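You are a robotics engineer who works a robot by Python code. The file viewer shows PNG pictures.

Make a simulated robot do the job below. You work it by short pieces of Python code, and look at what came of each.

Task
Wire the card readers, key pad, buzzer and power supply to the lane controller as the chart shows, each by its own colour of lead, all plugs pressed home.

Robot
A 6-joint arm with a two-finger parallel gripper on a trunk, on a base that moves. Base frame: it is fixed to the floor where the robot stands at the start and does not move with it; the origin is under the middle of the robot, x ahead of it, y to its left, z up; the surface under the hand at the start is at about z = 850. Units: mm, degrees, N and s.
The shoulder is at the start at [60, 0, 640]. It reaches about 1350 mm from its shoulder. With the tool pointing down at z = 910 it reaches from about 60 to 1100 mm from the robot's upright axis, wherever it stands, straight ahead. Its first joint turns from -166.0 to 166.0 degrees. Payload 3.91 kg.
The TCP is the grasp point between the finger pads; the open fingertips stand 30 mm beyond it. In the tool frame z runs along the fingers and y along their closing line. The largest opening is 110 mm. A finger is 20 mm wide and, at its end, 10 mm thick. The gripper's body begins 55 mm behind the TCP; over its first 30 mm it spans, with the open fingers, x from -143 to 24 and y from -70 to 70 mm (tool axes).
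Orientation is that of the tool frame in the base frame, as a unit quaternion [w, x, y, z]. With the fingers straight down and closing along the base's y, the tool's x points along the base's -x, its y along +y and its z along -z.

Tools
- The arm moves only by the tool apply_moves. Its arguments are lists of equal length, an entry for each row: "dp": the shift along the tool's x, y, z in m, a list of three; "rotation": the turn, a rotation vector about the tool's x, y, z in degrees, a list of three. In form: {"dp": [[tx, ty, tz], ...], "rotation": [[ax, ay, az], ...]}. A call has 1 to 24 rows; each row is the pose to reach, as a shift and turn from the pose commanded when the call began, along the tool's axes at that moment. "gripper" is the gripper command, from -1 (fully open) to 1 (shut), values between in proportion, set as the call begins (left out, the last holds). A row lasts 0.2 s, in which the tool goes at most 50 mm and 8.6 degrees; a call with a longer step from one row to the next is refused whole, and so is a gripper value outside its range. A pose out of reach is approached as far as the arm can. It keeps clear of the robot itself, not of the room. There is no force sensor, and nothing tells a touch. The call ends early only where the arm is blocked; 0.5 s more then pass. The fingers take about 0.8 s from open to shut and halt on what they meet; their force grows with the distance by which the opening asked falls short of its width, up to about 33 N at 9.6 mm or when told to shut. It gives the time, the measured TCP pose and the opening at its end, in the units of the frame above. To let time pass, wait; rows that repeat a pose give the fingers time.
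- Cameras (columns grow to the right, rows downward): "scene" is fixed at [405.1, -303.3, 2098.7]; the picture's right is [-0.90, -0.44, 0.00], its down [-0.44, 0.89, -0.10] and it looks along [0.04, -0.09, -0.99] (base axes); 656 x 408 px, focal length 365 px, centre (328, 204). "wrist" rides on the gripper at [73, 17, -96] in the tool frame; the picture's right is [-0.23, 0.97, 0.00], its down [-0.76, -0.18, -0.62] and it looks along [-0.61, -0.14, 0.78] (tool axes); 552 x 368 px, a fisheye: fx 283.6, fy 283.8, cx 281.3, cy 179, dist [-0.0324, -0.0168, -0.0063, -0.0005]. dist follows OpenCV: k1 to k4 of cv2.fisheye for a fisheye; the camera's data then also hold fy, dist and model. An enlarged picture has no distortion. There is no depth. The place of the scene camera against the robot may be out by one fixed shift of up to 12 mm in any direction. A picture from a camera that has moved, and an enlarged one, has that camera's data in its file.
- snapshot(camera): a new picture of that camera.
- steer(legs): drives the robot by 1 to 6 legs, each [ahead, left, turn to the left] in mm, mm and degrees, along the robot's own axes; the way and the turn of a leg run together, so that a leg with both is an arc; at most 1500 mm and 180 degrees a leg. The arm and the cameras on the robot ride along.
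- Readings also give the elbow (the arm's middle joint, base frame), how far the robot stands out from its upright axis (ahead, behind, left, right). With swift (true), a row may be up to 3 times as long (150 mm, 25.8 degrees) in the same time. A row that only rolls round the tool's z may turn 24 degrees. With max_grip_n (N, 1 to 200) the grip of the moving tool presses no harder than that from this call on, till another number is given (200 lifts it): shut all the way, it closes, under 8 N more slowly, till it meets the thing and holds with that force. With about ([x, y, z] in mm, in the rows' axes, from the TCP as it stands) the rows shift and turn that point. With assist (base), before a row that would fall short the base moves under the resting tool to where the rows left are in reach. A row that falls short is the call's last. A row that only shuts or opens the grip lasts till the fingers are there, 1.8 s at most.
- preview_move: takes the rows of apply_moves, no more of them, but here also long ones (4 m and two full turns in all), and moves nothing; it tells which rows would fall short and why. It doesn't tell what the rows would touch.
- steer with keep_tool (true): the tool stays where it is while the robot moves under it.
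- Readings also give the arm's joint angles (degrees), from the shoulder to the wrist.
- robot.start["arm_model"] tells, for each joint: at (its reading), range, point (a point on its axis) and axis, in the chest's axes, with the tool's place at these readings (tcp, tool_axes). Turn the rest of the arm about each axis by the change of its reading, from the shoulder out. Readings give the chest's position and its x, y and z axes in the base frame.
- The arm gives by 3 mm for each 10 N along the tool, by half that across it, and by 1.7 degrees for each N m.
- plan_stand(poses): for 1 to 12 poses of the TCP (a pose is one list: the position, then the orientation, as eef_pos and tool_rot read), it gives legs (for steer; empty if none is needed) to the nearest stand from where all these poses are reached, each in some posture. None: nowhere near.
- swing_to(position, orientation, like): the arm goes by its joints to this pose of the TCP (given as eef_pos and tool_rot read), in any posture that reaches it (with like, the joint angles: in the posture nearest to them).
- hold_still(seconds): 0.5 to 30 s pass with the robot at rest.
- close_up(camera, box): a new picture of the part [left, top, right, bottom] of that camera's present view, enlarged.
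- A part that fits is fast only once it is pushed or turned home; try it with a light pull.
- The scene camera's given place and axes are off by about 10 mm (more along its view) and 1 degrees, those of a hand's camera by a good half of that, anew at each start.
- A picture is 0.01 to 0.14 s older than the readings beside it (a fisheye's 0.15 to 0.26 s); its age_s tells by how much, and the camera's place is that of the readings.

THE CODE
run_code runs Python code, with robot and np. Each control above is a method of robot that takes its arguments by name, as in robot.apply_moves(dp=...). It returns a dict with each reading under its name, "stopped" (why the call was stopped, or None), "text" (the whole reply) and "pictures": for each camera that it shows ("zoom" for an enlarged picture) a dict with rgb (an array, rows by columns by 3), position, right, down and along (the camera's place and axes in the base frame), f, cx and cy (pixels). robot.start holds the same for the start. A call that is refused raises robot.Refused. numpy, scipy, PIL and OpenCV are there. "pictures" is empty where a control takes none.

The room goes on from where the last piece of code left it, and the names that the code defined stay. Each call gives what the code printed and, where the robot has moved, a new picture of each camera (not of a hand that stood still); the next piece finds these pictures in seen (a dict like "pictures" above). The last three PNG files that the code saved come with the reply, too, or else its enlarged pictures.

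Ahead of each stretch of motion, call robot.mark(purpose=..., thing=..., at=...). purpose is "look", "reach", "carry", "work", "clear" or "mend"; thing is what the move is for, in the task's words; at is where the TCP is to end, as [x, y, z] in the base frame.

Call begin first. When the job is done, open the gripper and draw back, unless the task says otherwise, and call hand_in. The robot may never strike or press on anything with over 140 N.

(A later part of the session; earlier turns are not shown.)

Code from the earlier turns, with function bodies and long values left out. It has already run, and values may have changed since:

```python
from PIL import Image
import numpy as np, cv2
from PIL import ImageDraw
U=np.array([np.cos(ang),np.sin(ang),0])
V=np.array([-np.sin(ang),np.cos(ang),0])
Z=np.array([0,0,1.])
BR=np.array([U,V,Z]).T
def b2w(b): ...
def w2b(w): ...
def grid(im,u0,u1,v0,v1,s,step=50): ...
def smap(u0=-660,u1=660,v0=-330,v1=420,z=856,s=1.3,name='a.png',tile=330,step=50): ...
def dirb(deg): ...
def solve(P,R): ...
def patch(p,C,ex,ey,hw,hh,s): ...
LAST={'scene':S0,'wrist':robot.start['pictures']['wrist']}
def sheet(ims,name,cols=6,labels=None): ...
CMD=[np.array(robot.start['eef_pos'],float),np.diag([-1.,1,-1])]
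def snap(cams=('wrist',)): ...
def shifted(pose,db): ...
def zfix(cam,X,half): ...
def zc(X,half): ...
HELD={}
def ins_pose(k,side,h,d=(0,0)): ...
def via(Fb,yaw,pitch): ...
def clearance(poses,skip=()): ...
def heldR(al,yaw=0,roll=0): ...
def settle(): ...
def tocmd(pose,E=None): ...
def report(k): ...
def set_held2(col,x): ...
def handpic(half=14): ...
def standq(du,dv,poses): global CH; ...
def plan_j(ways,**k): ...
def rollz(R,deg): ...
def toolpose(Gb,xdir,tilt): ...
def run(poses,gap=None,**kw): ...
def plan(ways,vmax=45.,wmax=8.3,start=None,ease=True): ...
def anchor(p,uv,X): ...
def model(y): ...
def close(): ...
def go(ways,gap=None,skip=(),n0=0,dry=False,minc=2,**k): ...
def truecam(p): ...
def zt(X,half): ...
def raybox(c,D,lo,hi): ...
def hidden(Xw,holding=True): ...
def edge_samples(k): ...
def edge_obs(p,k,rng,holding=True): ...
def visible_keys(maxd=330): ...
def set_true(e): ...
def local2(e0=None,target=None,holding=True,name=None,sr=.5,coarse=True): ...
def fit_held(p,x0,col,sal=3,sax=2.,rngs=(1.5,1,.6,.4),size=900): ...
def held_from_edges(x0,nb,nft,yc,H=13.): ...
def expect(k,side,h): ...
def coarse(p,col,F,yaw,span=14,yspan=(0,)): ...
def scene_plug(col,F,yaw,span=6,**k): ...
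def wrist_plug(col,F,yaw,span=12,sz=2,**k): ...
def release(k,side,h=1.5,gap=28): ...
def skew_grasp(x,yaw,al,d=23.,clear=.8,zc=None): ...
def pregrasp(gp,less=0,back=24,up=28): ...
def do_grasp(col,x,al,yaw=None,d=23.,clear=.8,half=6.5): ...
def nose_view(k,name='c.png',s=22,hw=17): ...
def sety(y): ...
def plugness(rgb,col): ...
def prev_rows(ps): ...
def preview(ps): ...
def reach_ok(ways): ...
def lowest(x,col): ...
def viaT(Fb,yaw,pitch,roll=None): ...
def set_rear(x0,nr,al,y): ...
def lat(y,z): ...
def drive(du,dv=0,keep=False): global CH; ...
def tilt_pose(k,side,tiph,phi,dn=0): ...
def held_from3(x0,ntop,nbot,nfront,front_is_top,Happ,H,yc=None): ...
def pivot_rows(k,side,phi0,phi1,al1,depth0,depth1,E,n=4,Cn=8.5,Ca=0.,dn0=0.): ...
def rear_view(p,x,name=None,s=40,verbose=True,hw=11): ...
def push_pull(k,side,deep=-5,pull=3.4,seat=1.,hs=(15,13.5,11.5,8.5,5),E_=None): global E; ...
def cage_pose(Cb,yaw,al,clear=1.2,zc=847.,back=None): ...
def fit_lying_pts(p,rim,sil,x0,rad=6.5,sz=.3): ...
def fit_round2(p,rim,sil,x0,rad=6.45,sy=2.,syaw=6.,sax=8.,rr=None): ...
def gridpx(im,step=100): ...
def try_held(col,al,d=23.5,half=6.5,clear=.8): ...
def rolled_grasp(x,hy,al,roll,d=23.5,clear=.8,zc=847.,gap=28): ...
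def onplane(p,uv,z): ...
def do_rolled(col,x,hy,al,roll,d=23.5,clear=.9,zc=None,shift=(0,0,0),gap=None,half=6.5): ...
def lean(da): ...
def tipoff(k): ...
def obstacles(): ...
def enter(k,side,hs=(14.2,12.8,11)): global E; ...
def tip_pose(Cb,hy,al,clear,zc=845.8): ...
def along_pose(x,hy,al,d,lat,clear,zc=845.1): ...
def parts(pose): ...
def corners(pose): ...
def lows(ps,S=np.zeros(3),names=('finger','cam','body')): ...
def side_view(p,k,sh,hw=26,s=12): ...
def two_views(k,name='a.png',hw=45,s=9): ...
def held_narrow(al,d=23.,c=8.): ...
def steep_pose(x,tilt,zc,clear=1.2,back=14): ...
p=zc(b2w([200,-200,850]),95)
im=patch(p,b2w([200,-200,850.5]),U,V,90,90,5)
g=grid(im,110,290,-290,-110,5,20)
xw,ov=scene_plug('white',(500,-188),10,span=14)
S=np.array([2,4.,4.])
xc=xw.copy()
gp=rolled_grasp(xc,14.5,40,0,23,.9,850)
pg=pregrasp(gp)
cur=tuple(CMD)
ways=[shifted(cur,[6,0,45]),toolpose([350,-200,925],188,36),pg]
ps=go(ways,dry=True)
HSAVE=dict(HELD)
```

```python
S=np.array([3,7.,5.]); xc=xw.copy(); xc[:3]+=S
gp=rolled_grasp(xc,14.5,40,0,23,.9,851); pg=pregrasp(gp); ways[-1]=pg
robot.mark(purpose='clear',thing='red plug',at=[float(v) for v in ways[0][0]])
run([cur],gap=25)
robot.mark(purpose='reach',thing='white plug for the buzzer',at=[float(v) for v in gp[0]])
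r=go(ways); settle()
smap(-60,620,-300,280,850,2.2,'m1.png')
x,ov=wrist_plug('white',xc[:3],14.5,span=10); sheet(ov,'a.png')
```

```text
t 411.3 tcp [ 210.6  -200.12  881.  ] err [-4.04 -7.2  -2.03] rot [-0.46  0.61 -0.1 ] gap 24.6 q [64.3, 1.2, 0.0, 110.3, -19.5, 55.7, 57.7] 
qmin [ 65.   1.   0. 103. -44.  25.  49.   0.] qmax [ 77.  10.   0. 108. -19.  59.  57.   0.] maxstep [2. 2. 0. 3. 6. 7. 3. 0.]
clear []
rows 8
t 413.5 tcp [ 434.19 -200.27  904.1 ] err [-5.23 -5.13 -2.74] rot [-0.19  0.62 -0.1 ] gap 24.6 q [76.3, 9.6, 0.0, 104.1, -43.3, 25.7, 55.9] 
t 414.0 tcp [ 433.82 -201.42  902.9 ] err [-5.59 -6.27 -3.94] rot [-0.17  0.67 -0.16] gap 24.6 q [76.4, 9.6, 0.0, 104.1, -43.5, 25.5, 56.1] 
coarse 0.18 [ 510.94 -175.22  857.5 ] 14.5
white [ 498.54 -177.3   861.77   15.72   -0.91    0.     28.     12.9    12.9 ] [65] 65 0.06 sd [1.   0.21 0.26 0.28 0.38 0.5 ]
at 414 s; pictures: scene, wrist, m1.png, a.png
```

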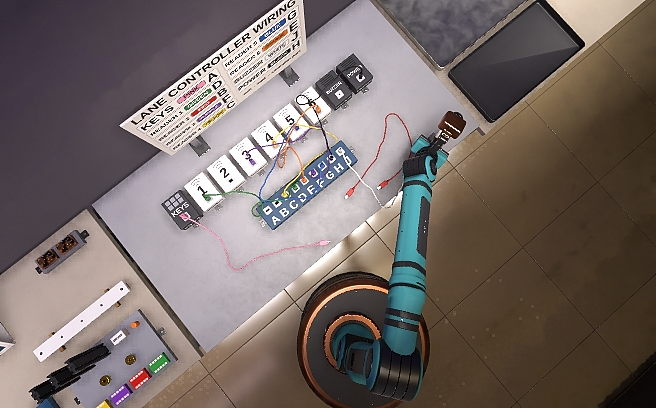

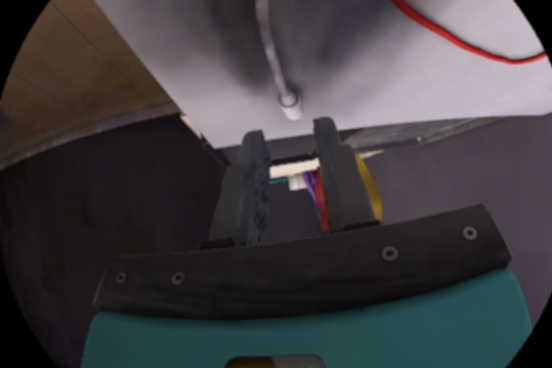

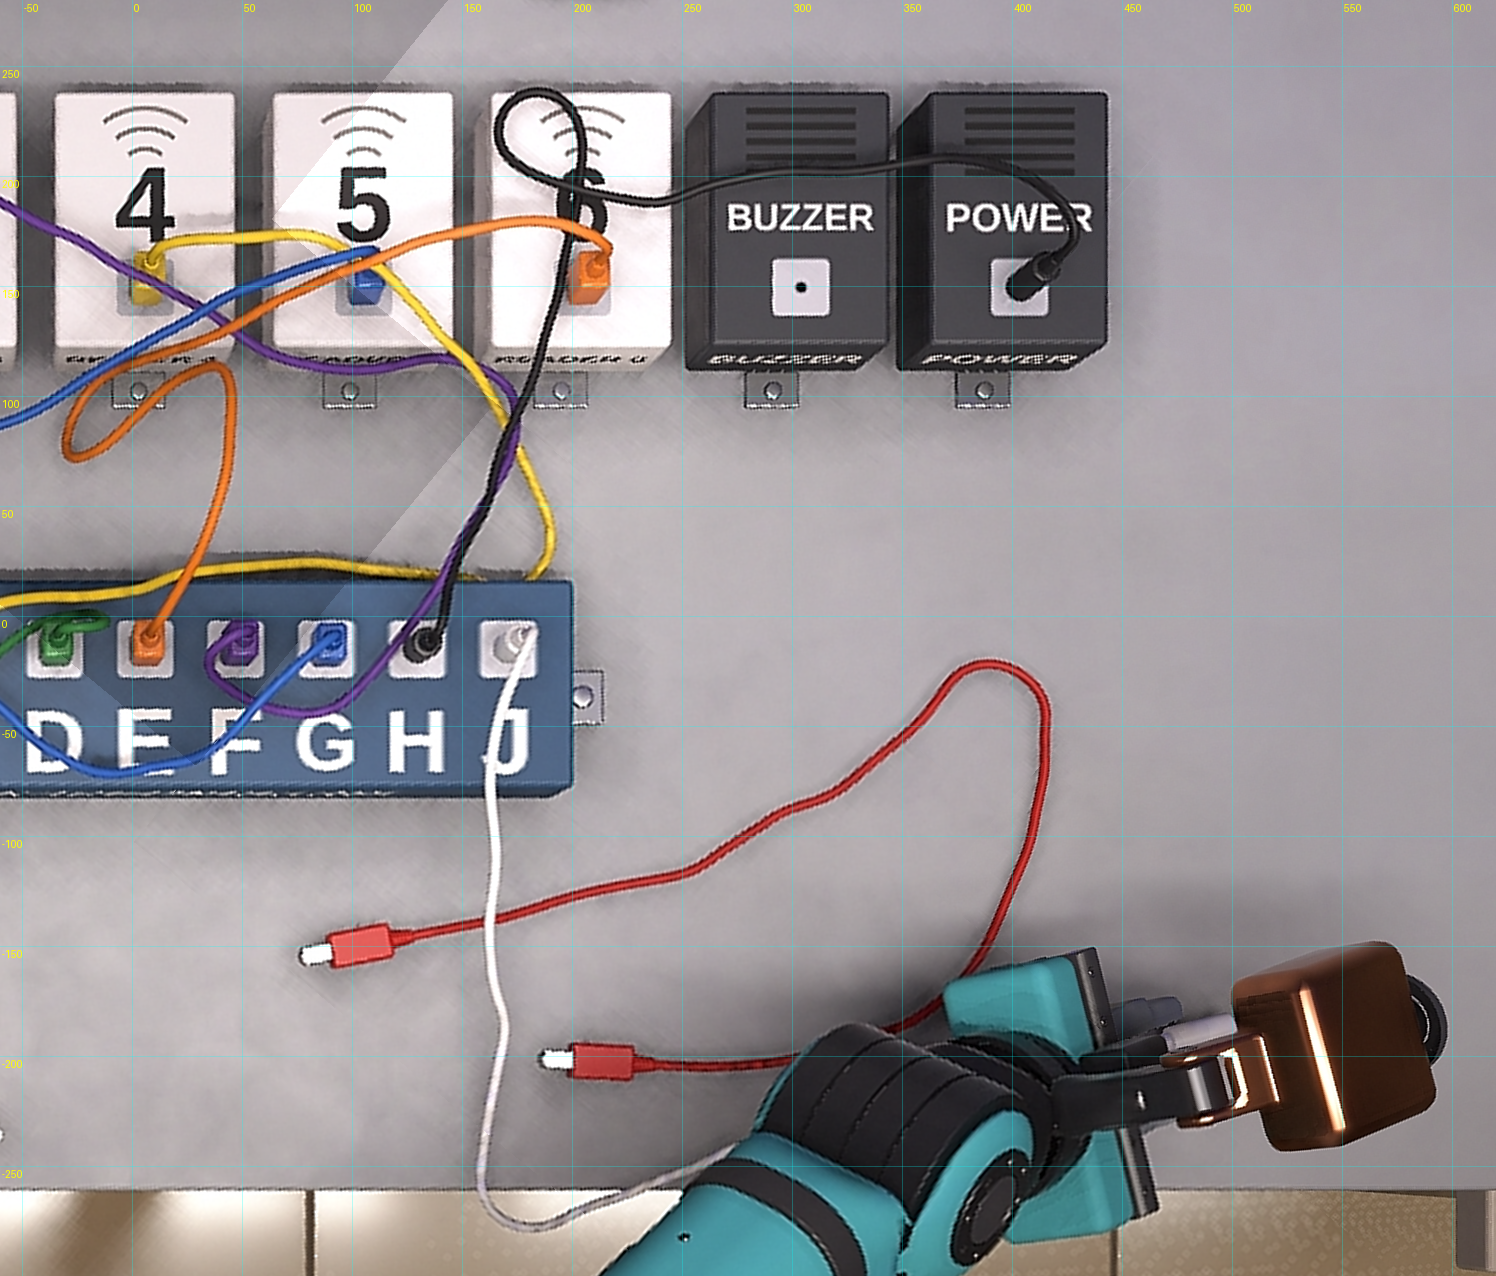

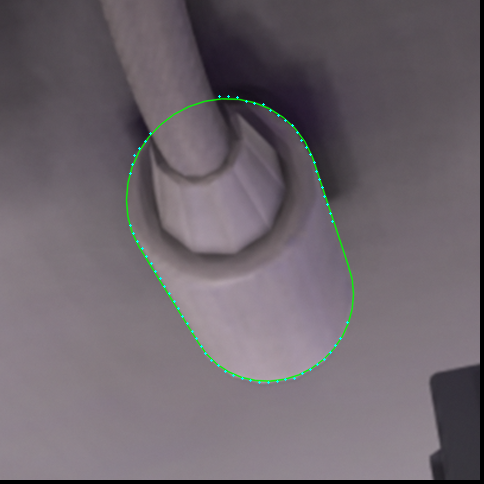

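```python
r=do_rolled('white',x,15.5,40,0,d=23,clear=1.0,zc=855.2,shift=[-.6,-8.9,-9.2])
x0=HELD['x'].copy(); hp=handpic(); 
im=cv2.resize(hp['rgb'],None,fx=2,fy=2,interpolation=cv2.INTER_CUBIC); gridpx((255*(im/255.)**.8).astype(np.uint8)).save('a.png'); rear_view(hp,x0,'b.png',verbose=False);
```

```text
clear [(1.4, ('finger', 'table'), 2), (20.5, ('cam', 'table'), 2)]
t 415.0 tcp [ 455.05 -195.01  879.4 ] err [-5.39 -7.06 -3.74] rot [-0.19  0.58 -0.11] gap 24.6 q [77.2, 12.1, 0.0, 103.4, -44.2, 23.0, 56.0] 
t 415.6 tcp [ 455.22 -195.37  879.  ] err [-5.23 -7.43 -4.14] rot [-0.23  0.6  -0.03] gap 11.4 q [77.3, 12.2, 0.0, 103.3, -44.0, 23.1, 55.7] 
t 416.1 tcp [ 455.09 -195.1   878.7 ] err [-5.35 -7.15 -4.44] rot [-0.23  0.6  -0.03] gap 11.4 q [77.2, 12.2, 0.0, 103.3, -44.1, 23.1, 55.8] 
F [-9.46 -0.4  43.7 ]
at 416 s; pictures: scene, wrist, a.png, b.png
```

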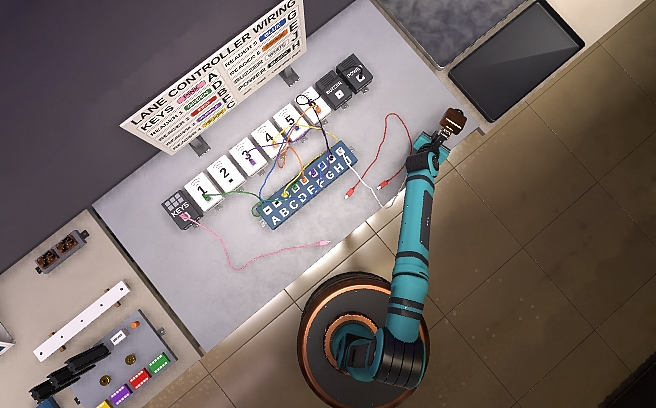

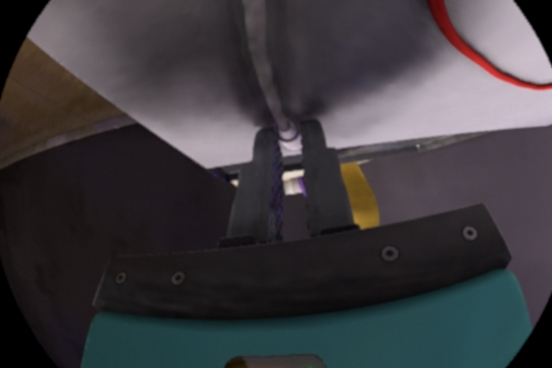

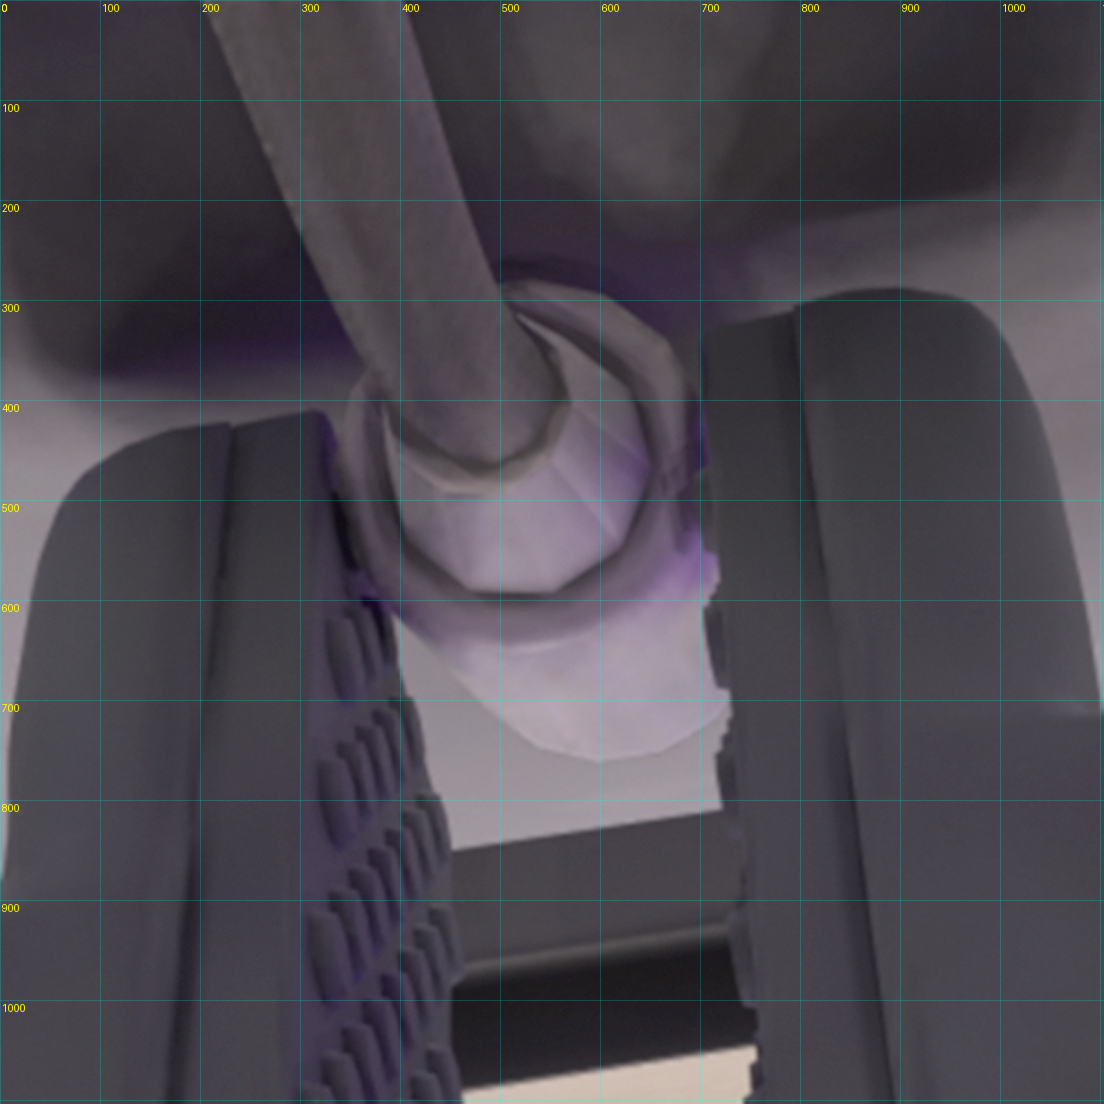

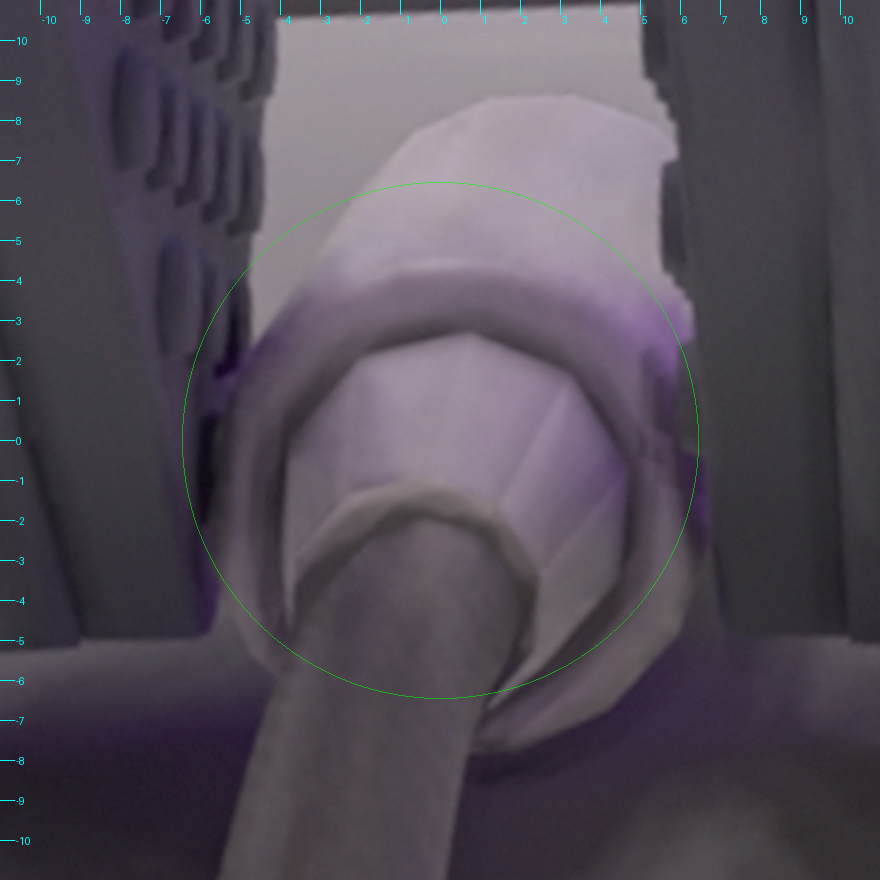

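```python
rim=np.array([(505,283),(540,280),(605,296),(665,342),(690,398),(343,440),(348,408),(365,378),(510,645),(440,630),(600,625)])/2.-.25
sil=np.array([(400,612),(440,658),(480,700),(540,745),(600,760),(660,750),(715,722)])/2.-.25
xf=fit_round2(hp,rim,sil,x0,rad=6.45,rr=6.35)
p=zfix('scene',b2w([485,-190,853]),45); Image.fromarray(grid(patch(p,b2w([485,-190,853]),U,V,40,40,12),445,525,-230,-150,12,10).__array__()).save('a.png')
```

```text
held [-10.84  -0.11  47.84  42.3    0.53] rms 0.72 sd [0.26 0.09 0.4  0.17 0.2 ] d 27.2 rear y -0.37
Traceback (most recent call last):
  File "code231", line 4, in <module>
    p=zfix('scene',b2w([485,-190,853]),45); Image.fromarray(grid(patch(p,b2w([485,-190,853]),U,V,40,40,12),445,525,-230,-150,12,10).__array__()).save('a.png')
                                                            ^^^^^^^^^^^^^^^^^^^^^^^^^^^^^^^^^^^^^^^^^^^^^^^^^^^^^^^^^^^^^^^^^^^^^^^^^^^^^^^^^
AttributeError: 'Image' object has no attribute '__array__'
at 416 s; pictures: c.png
```

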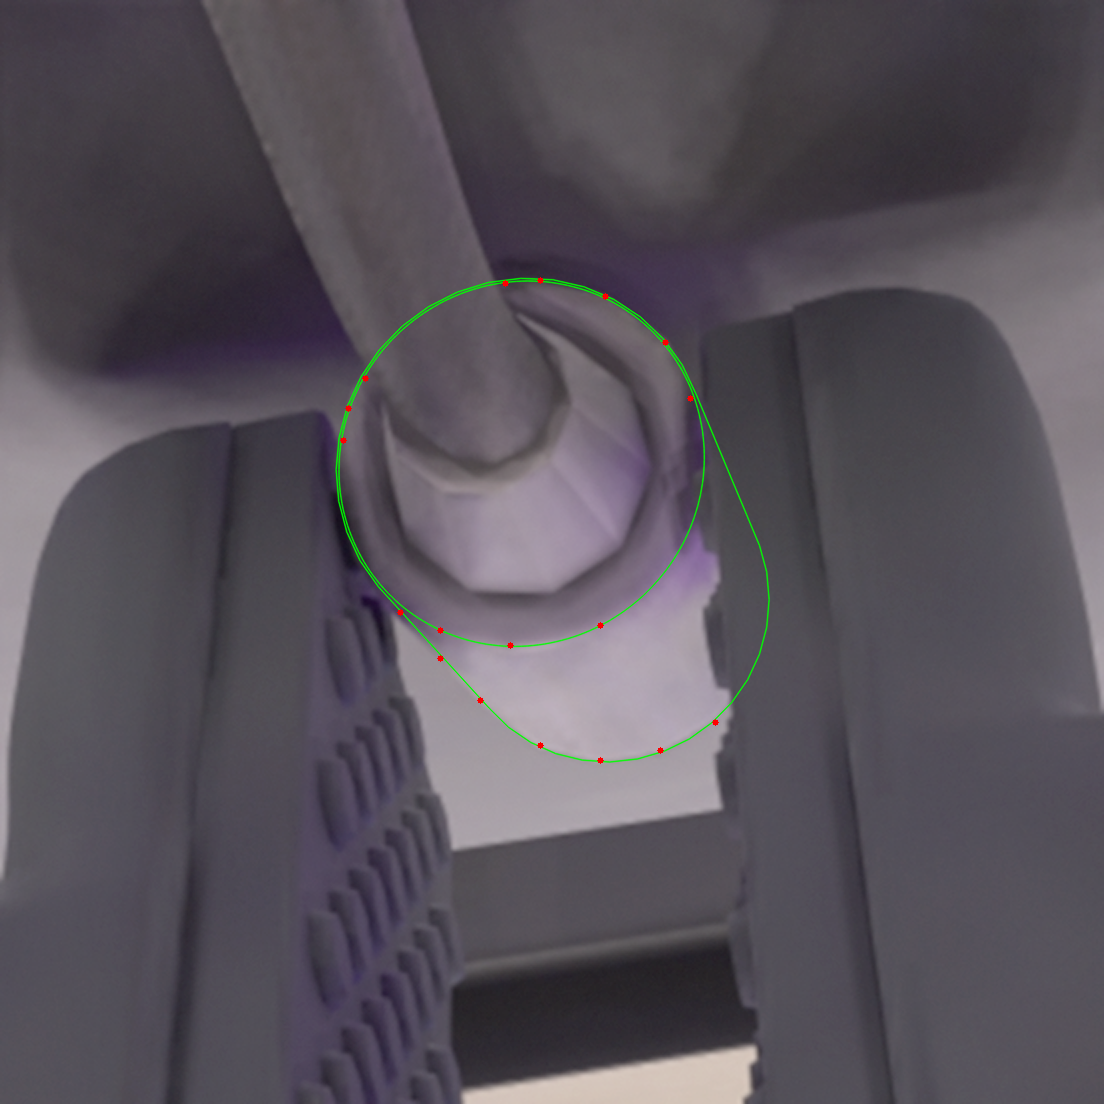

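```python
p=zfix('scene',b2w([485,-190,853]),45); im=patch(p,b2w([485,-190,853]),U,V,40,40,12).copy()
g=grid(im,445,525,-230,-150,12,10); d=ImageDraw.Draw(g,'RGBA')
def topx(X):
    c=p['position']; X=np.atleast_2d(X); X=c+(X-c)*((853-c[2])/(X[:,2]-c[2]))[:,None]; b=w2b(X); return np.c_[(b[:,0]-445)*12,(-150-b[:,1])*12]
sh=BR@np.array([-.6,-8.9,-9.2])
for sy in (1,-1):
    q=topx(CMD[0]+sh+np.array([[10,sy*5.7,30],[-10,sy*5.7,30],[-10,sy*5.7,10]])@CMD[1].T); d.line([tuple(a) for a in q],fill=(0,255,0,255))
for xx,cl in ((x0,(255,255,0,255)),(xf,(255,0,255,255))):
    R=heldR(*xx[3:5]); q=topx(CMD[0]+sh+(xx[:3]+np.array([[0,6.5,0],[0,-6.5,0],[-28,-6.5,0],[-28,6.5,0],[0,6.5,0]])@R.T)@CMD[1].T); d.line([tuple(a) for a in q],fill=cl)
g.save('a.png')
```

```text
at 416 s; pictures: a.png
```

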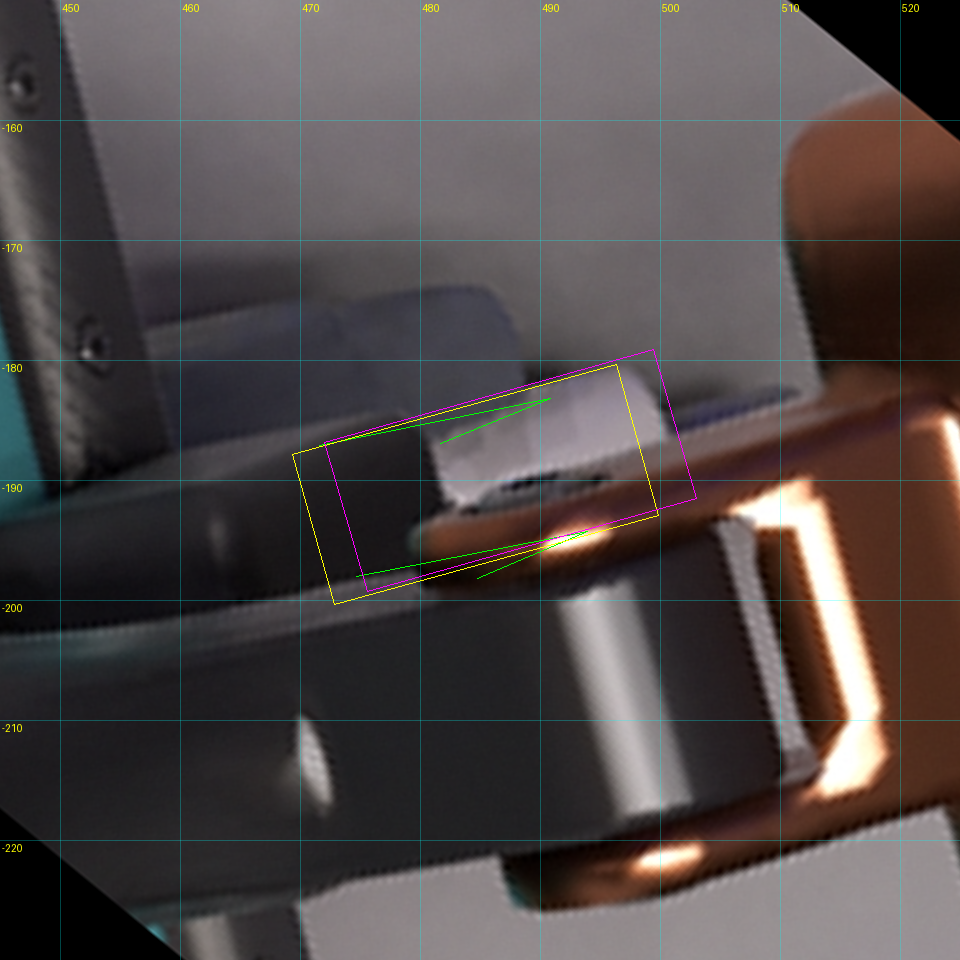

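```python
robot.mark(purpose='mend',thing='white plug, gripped deeper',at=[float(v) for v in CMD[0]])
cur=tuple(CMD); run([cur],gap=17)
new=(cur[0]+dirb(15.5)*3.6-Z*1.9,cur[1]); run([new]); r=close(); settle()
x0=HELD['x'].copy(); hp=handpic()
im=cv2.resize(hp['rgb'],None,fx=2,fy=2,interpolation=cv2.INTER_CUBIC); gridpx((255*(im/255.)**.8).astype(np.uint8)).save('a.png'); rear_view(hp,x0,'b.png',verbose=False);
```

```text
t 416.8 tcp [ 455.99 -195.14  879.4 ] err [-4.46 -7.19 -3.74] rot [-0.42  0.69 -0.11] gap 16.8 q [77.2, 12.1, 0.0, 103.4, -44.2, 23.2, 55.9] 
t 417.4 tcp [ 459.24 -194.34  877.4 ] err [-4.67 -7.36 -3.84] rot [-0.5   0.78 -0.21] gap 16.8 q [77.3, 12.5, 0.0, 103.1, -44.2, 23.1, 55.8] 
t 418.0 tcp [ 459.45 -194.8   877.4 ] err [-4.46 -7.81 -3.84] rot [-0.02  0.34 -0.08] gap 11.4 q [77.4, 12.5, 0.0, 103.3, -45.0, 22.6, 56.7] 
t 418.5 tcp [ 459.32 -194.75  878.4 ] err [-4.6  -7.76 -2.84] rot [-0.02  0.34 -0.08] gap 11.4 q [77.4, 12.5, 0.0, 103.3, -45.0, 22.5, 56.7]
at 419 s; pictures: scene, wrist, a.png, b.png
```

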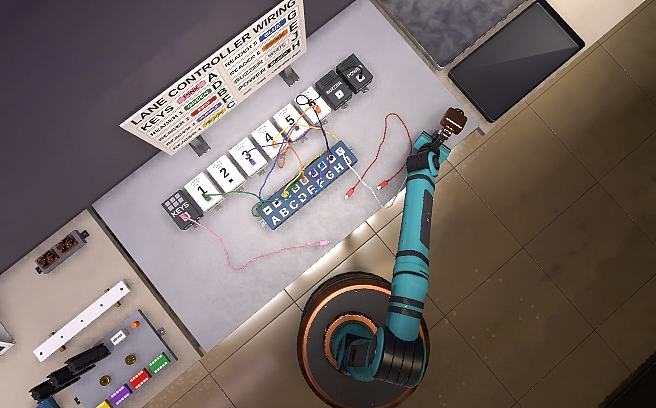

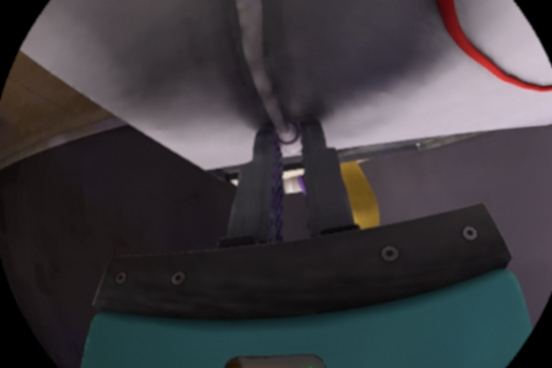

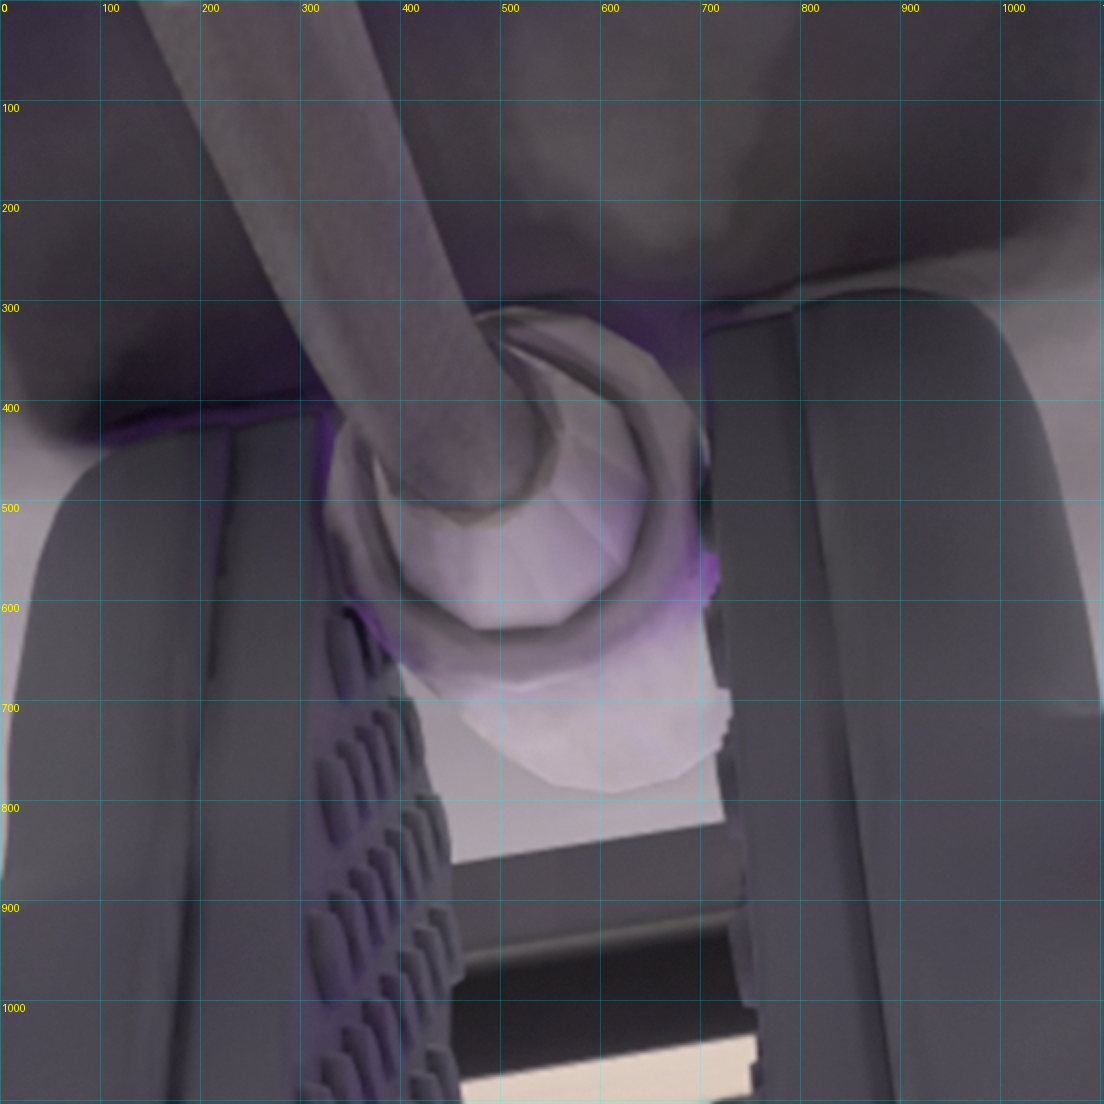

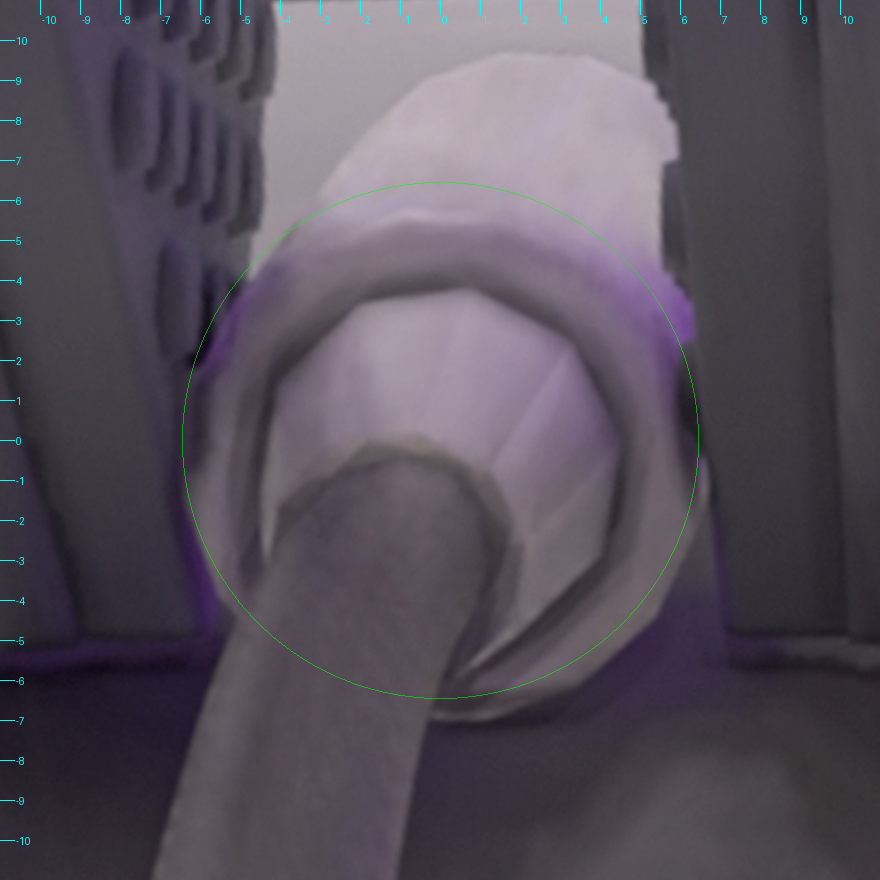

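```python
rim=np.array([(480,315),(520,306),(580,316),(650,353),(700,420),(709,460),(325,505),(335,445),(520,686),(440,676),(610,660)])/2.-.25
sil=np.array([(400,668),(440,697),(480,730),(550,776),(612,792),(680,775),(718,748)])/2.-.25
xf=fit_round2(hp,rim,sil,x0,rad=6.45,rr=6.35); set_held2('white',xf)
F0=w2b(CMD[0]+CMD[1]@HELD['F']); print(F0)
S=np.array([-1,2.,6.]); Eg=(BR@-S,np.eye(3)); SD=-78
ways=[via(F0+[2,0,45],15,0),via(np.array([535,-135,1070])+S,5,12),via(np.array([525,25,1080])+S,-22,38),via(np.array([425,118,1040])+S,-55,66),via(np.array([310,136,990])+S,-75,86),tocmd(ins_pose('Z',SD,45),Eg)]
ps=go(ways,dry=True,vmax=42,wmax=7.5); clearance([shifted(q,-S) for q in ps]); lows(ps,S,('finger','bulge'))
```

```text
held [-8.11  0.33 41.51 41.18  0.87] rms 1.17 sd [0.23 0.1  0.35 0.15 0.2 ] d 20.6 rear y -0.09
[ 499.48 -176.77  860.77]
qmin [ 66.  12.   0.   9. -41.  25.  38.   0.] qmax [ 77.  53.   0. 100.  38. 111. 118.  81.] maxstep [ 1. 10.  0. 20.  6. 15.  9. 27.]
clear []
would fall short: row 10, 11, 12, 13, 14, 15, 16, 17, 18, 19, 20, 21, 22, 23 (row 10: the arm is stretched; short by 22.0 mm and 5.0 degrees; another posture of the arm reaches the last pose; with assist the robot looks for a place from which the rows are in reach)
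rows 23
clear [(23.5, ('finger', 'table'), 0)]
0 finger [ 476 -163  869] bulge [ 498 -146 1010]
1 finger [ 479 -162  910] bulge [ 504 -145 1050]
2 finger [ 485 -157  950] bulge [ 515 -140 1090]
3 finger [ 494 -150  989] bulge [ 529 -132 1127]
4 finger [ 502 -139 1027] bulge [ 544 -122 1164]
5 finger [ 511 -122 1063] bulge [ 562 -106 1196]
6 finger [ 513  -93 1074] bulge [ 578  -81 1202]
7 finger [ 513  -58 1079] bulge [ 590  -52 1200]
8 finger [ 514  -22 1083] bulge [ 602  -25 1197]
9 finger [ 515   13 1085] bulge [ 611   -1 1191]
10 finger [ 515   44 1087] bulge [ 618   18 1184]
11 finger [ 513   68 1088] bulge [ 620   28 1175]
12 finger [ 482   51 1085] bulge [ 578  -22 1163]
13 finger [ 481   59 1079] bulge [ 559  -14 1147]
14 finger [ 491  108 1071] bulge [ 580   39 1130]
15 finger [ 471  119 1062] bulge [ 556   38 1112]
16 finger [ 450  125 1052] bulge [ 529   35 1092]
17 finger [ 425  129 1042] bulge [ 490  -25 1070]
18 finger [ 396  131 1033] bulge [ 446  -30 1045]
19 finger [ 364  132 1020] bulge [ 400  -32 1017]
20 finger [334 133 998] bulge [355 -33 980]
21 finger [319 134 960] bulge [333 -32 933]
22 finger [316 134 940] bulge [328 -31 910]
at 419 s; pictures: scene, wrist, c.png
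```

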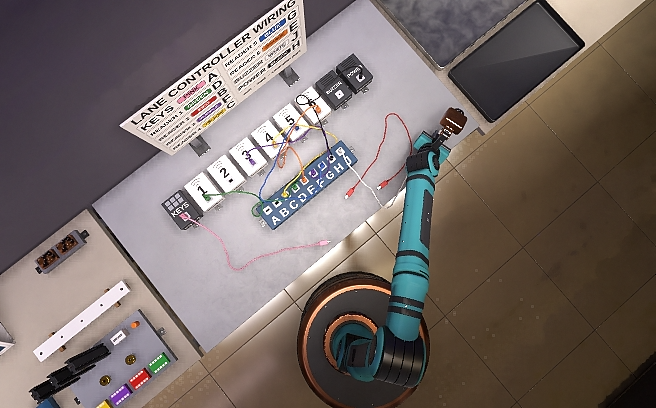

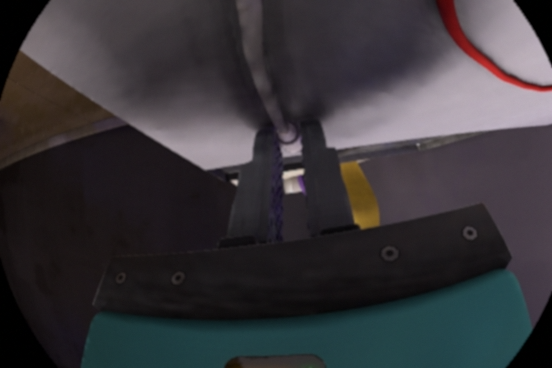

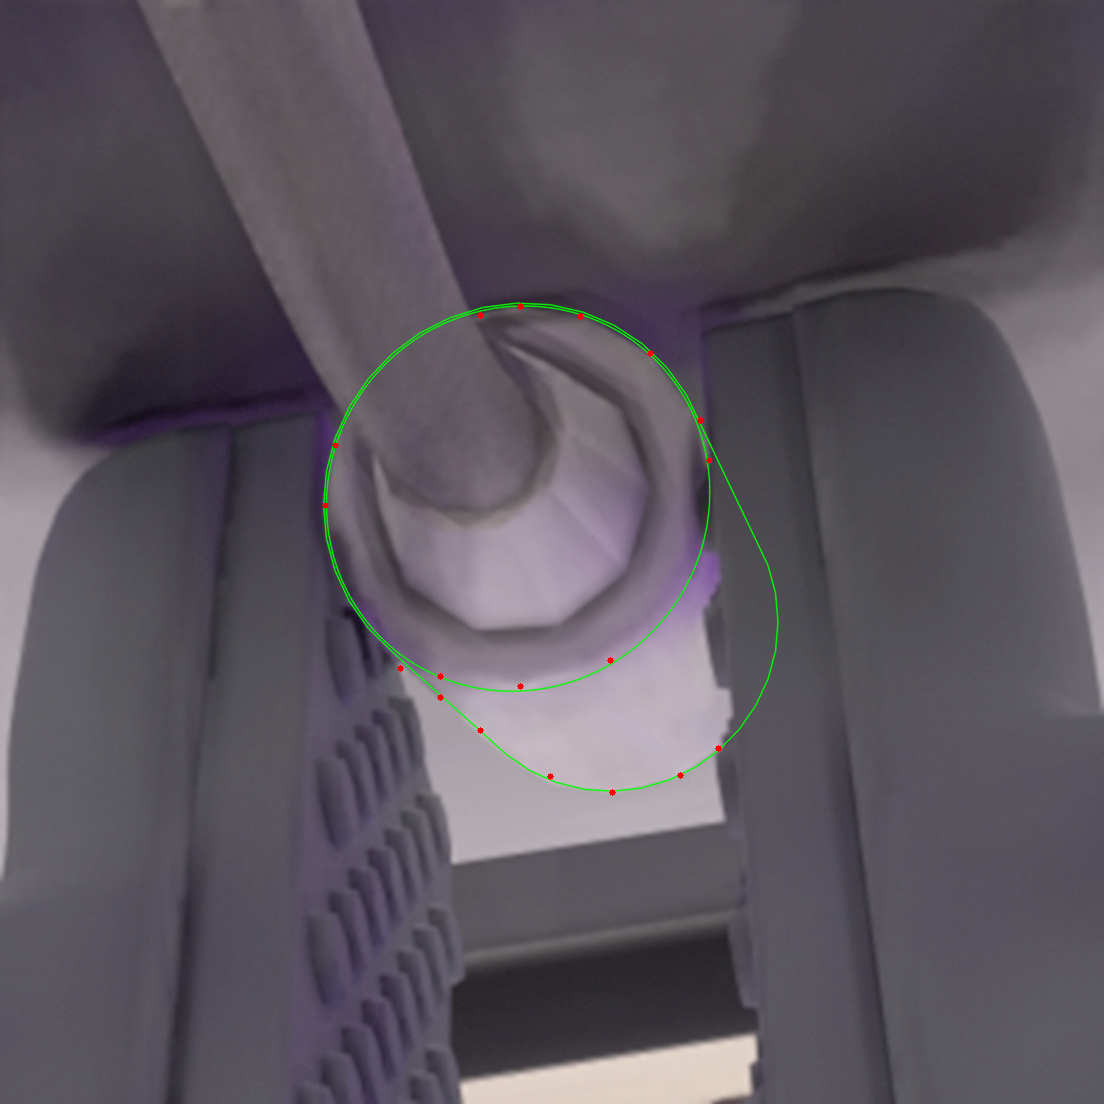

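```python
ways=[via(F0+[2,0,45],15,0),via(np.array([525,-145,1035])+S,4,6),via(np.array([495,-20,1040])+S,-28,30),via(np.array([410,90,1012])+S,-62,68),via(np.array([308,134,985])+S,-76,87),tocmd(ins_pose('Z',SD,45),Eg)]
ps=go(ways,dry=True,vmax=40,wmax=7.5); clearance([shifted(q,-S) for q in ps]); lows(ps,S,('finger','bulge'))
```

```text
qmin [ 66.  12.   0. -52. -42.  25.  44.   0.] qmax [ 77.  85.   0. 100.  37. 119. 152.  25.] maxstep [ 2.  9.  0. 18.  6. 11. 11. 11.]
clear []
would fall short: row 12, 13, 14, 15, 16, 17, 18 (row 12: joint 5 at its end (1 is at the shoulder); short by 7.0 mm and 2.0 degrees; another posture of the arm reaches the last pose; with assist the robot looks for a place from which the rows are in reach)
rows 23
clear [(22.2, ('finger', 'table'), 0)]
0 finger [ 476 -163  868] bulge [ 498 -146 1009]
1 finger [ 478 -162  907] bulge [ 504 -145 1047]
2 finger [ 484 -157  945] bulge [ 513 -140 1085]
3 finger [ 492 -149  982] bulge [ 524 -132 1121]
4 finger [ 500 -136 1018] bulge [ 536 -121 1156]
5 finger [ 503 -113 1034] bulge [ 549 -101 1170]
6 finger [ 502  -88 1038] bulge [ 559  -83 1170]
7 finger [ 499  -63 1040] bulge [ 566  -65 1168]
8 finger [ 496  -38 1042] bulge [ 572  -50 1164]
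9 finger [ 492  -13 1044] bulge [ 575  -36 1159]
10 finger [ 487   10 1045] bulge [ 575  -25 1153]
11 finger [ 456   -6 1045] bulge [ 535  -74 1144]
12 finger [ 447   13 1043] bulge [ 526  -67 1132]
13 finger [ 436   31 1041] bulge [ 514  -62 1119]
14 finger [ 438   32 1038] bulge [ 500  -57 1104]
15 finger [ 424   47 1033] bulge [ 482  -52 1088]
16 finger [ 446   85 1027] bulge [ 517  -11 1071]
17 finger [ 429   97 1021] bulge [ 484  -59 1052]
18 finger [ 402  109 1015] bulge [ 446  -53 1029]
19 finger [ 368  121 1008] bulge [ 400  -45 1005]
20 finger [333 130 994] bulge [353 -36 974]
21 finger [319 134 960] bulge [332 -32 931]
22 finger [316 134 940] bulge [328 -31 910]
at 419 s; pictures: scene, wrist
```

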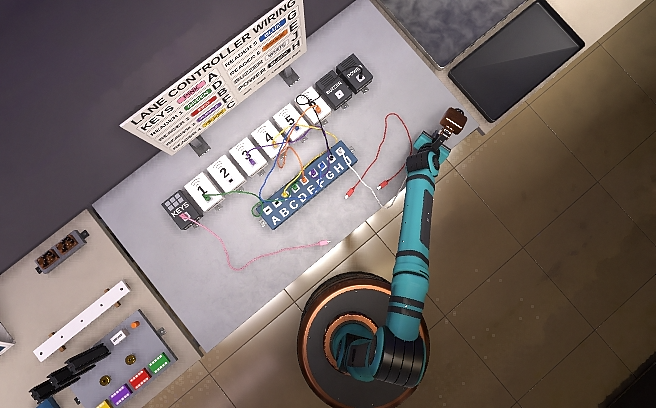

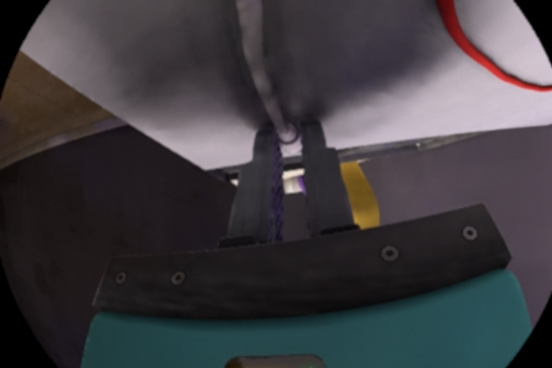

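```python
robot.mark(purpose='carry',thing='white plug to the buzzer',at=[float(v) for v in ins_pose('Z',SD,22)[0]])
r=go([via(F0+[-4,0,45],15,0),via(np.array([440,-175,1010])+S,10,0),via(np.array([365,-140,1085])+S,4,8)],vmax=40,wmax=7.5)
r=drive(200)
S=np.array([0,0.,4.]); Eg=(BR@-S,np.eye(3))
ways=[via(np.array([540,-10,1065])+S,-24,34),via(np.array([430,100,1020])+S,-60,68),via(np.array([308,134,985])+S,-76,87),tocmd(ins_pose('Z',SD,45),Eg)]
ps=go(ways,dry=True,vmax=40,wmax=7.5); clearance([shifted(q,-S) for q in ps]); lows(ps,S,('finger','bulge'))
snap(); smap(-60,620,-300,280,850,2.2,'m1.png')
```

```text
qmin [ 66.   6.   0.  83. -42.  25.  49.   0.] qmax [ 77.  13.   0. 101. -31.  63.  53.   0.] maxstep [2. 2. 0. 4. 4. 7. 4. 0.]
clear []
rows 9
t 420.9 tcp [ 328.13 -146.22 1113.1 ] err [-2.67 -6.12 -4.01] rot [-0.04  0.43  0.04] gap 11.4 q [65.7, 6.3, 0.0, 83.5, -31.0, 62.8, 52.5] 
base [ -64.3 -141.7   -0.6] [ -22.76 -701.      0.  ] None
t 422.9 tcp [ 526.45 -146.92 1113.7 ] err [-7.91  3.58 -3.41] rot [-0.09  0.47  0.42] gap 11.4 q [65.7, 6.3, 0.0, 83.5, -31.0, 62.8, 52.5] 
qmin [ 55.   9.   0.  41. -30.  51.  54.   0.] qmax [ 66.  34.   0.  88.  36. 105. 124.   0.] maxstep [2. 4. 0. 8. 5. 9. 7. 0.]
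clear []
rows 18
clear []
0 finger [ 546 -113 1083] bulge [ 598 -101 1217]
1 finger [ 545  -83 1082] bulge [ 610  -77 1210]
2 finger [ 543  -54 1079] bulge [ 619  -55 1202]
3 finger [ 539  -26 1077] bulge [ 625  -37 1192]
4 finger [ 534    1 1074] bulge [ 628  -22 1181]
5 finger [ 529   25 1070] bulge [ 627  -11 1169]
6 finger [ 498    8 1066] bulge [ 588  -60 1156]
7 finger [ 485   28 1062] bulge [ 574  -53 1141]
8 finger [ 485   33 1057] bulge [ 556  -47 1126]
9 finger [ 467   49 1050] bulge [ 534  -41 1110]
10 finger [ 483   90 1043] bulge [ 562    4 1093]
11 finger [ 463  101 1034] bulge [ 536    5 1074]
12 finger [ 438  110 1026] bulge [ 495  -46 1052]
13 finger [ 404  118 1018] bulge [ 448  -44 1028]
14 finger [ 367  125 1010] bulge [ 398  -41 1004]
15 finger [333 131 994] bulge [352 -36 973]
16 finger [318 134 959] bulge [332 -32 931]
17 finger [316 134 940] bulge [328 -31 910]
at 423 s; pictures: scene, wrist, m1.png
```

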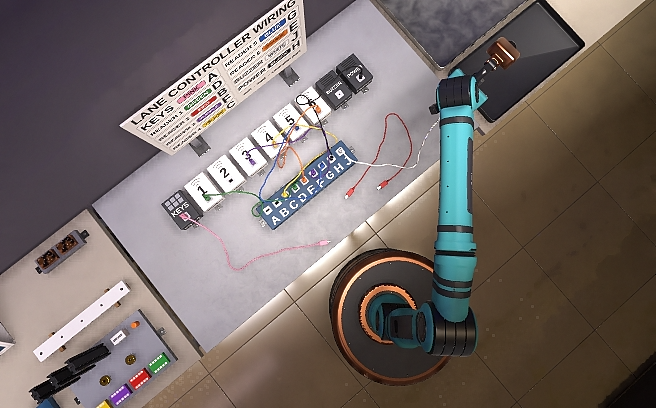

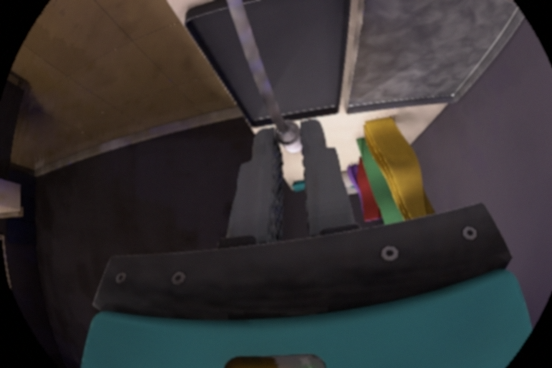

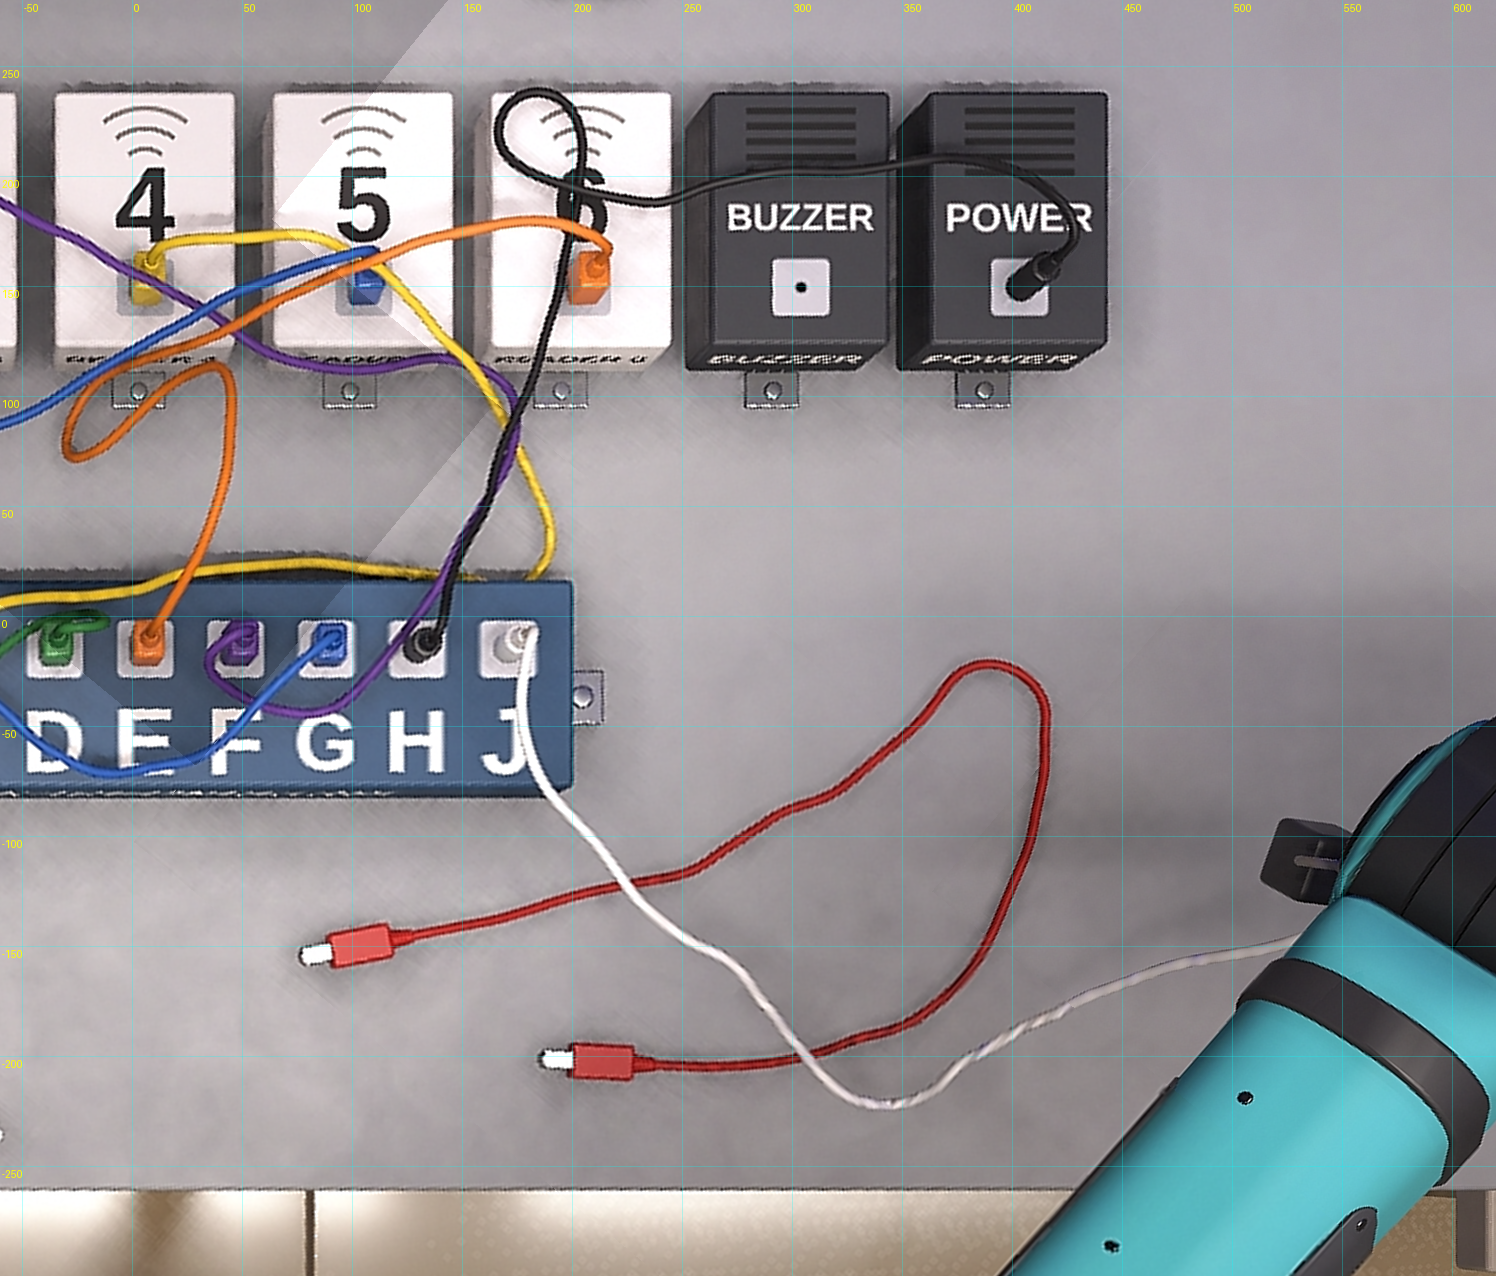

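```python
S=np.array([4,-7.,5.]); Eg=(BR@-S,np.eye(3))
ways=[via(np.array([548,-5,1065])+S,-24,34),via(np.array([440,104,1020])+S,-60,68),via(np.array([308,134,980])+S,-76,87),tocmd(ins_pose('Z',SD,32),Eg)]
r=go(ways,vmax=40,wmax=7.5); settle()
e=local2(np.r_[Eg[0],0,0,0],target='Z',name='b.png'); report('Z')
x0=HELD['x'].copy(); hp=handpic()
im=cv2.resize(hp['rgb'],None,fx=2,fy=2,interpolation=cv2.INTER_CUBIC); gridpx((255*(im/255.)**.9).astype(np.uint8)).save('a.png')
smap(-60,620,-300,280,850,2.2,'m1.png')
```

```text
qmin [ 55.   9.   0.  38. -30.  50.  54.   0.] qmax [ 66.  35.   0.  90.  37. 106. 123.   0.] maxstep [2. 5. 0. 8. 5. 9. 7. 0.]
clear []
rows 18
t 427.2 tcp [290.17 110.73 958.9 ] err [-10.82   0.12  -2.98] rot [-0.16  0.62  0.24] gap 11.4 q [54.4, 13.4, 0.0, 90.8, 37.2, 50.1, 119.7] 
t 427.7 tcp [290.04 111.01 958.7 ] err [-10.94   0.39  -3.18] rot [-0.16  0.62  0.24] gap 11.4 q [54.4, 13.4, 0.0, 90.8, 37.2, 50.2, 119.8] 
true-cmd [-0.93  7.01 -3.49] rot [-0.18  0.66  0.22] holes [] edges {'5': (11, 0.03), '6': (10, 0.04), 'Z': (2, 0.02), 'P': (11, 0.08)} sd [0.45 0.36 0.29]
F-sock [ 2.84 -0.05 33.51] tip-sock [ 2.69 -0.1  20.01] tilt [-0.66 -0.18] n -77.8
at 428 s; pictures: scene, wrist, b.png, a.png, m1.png
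```

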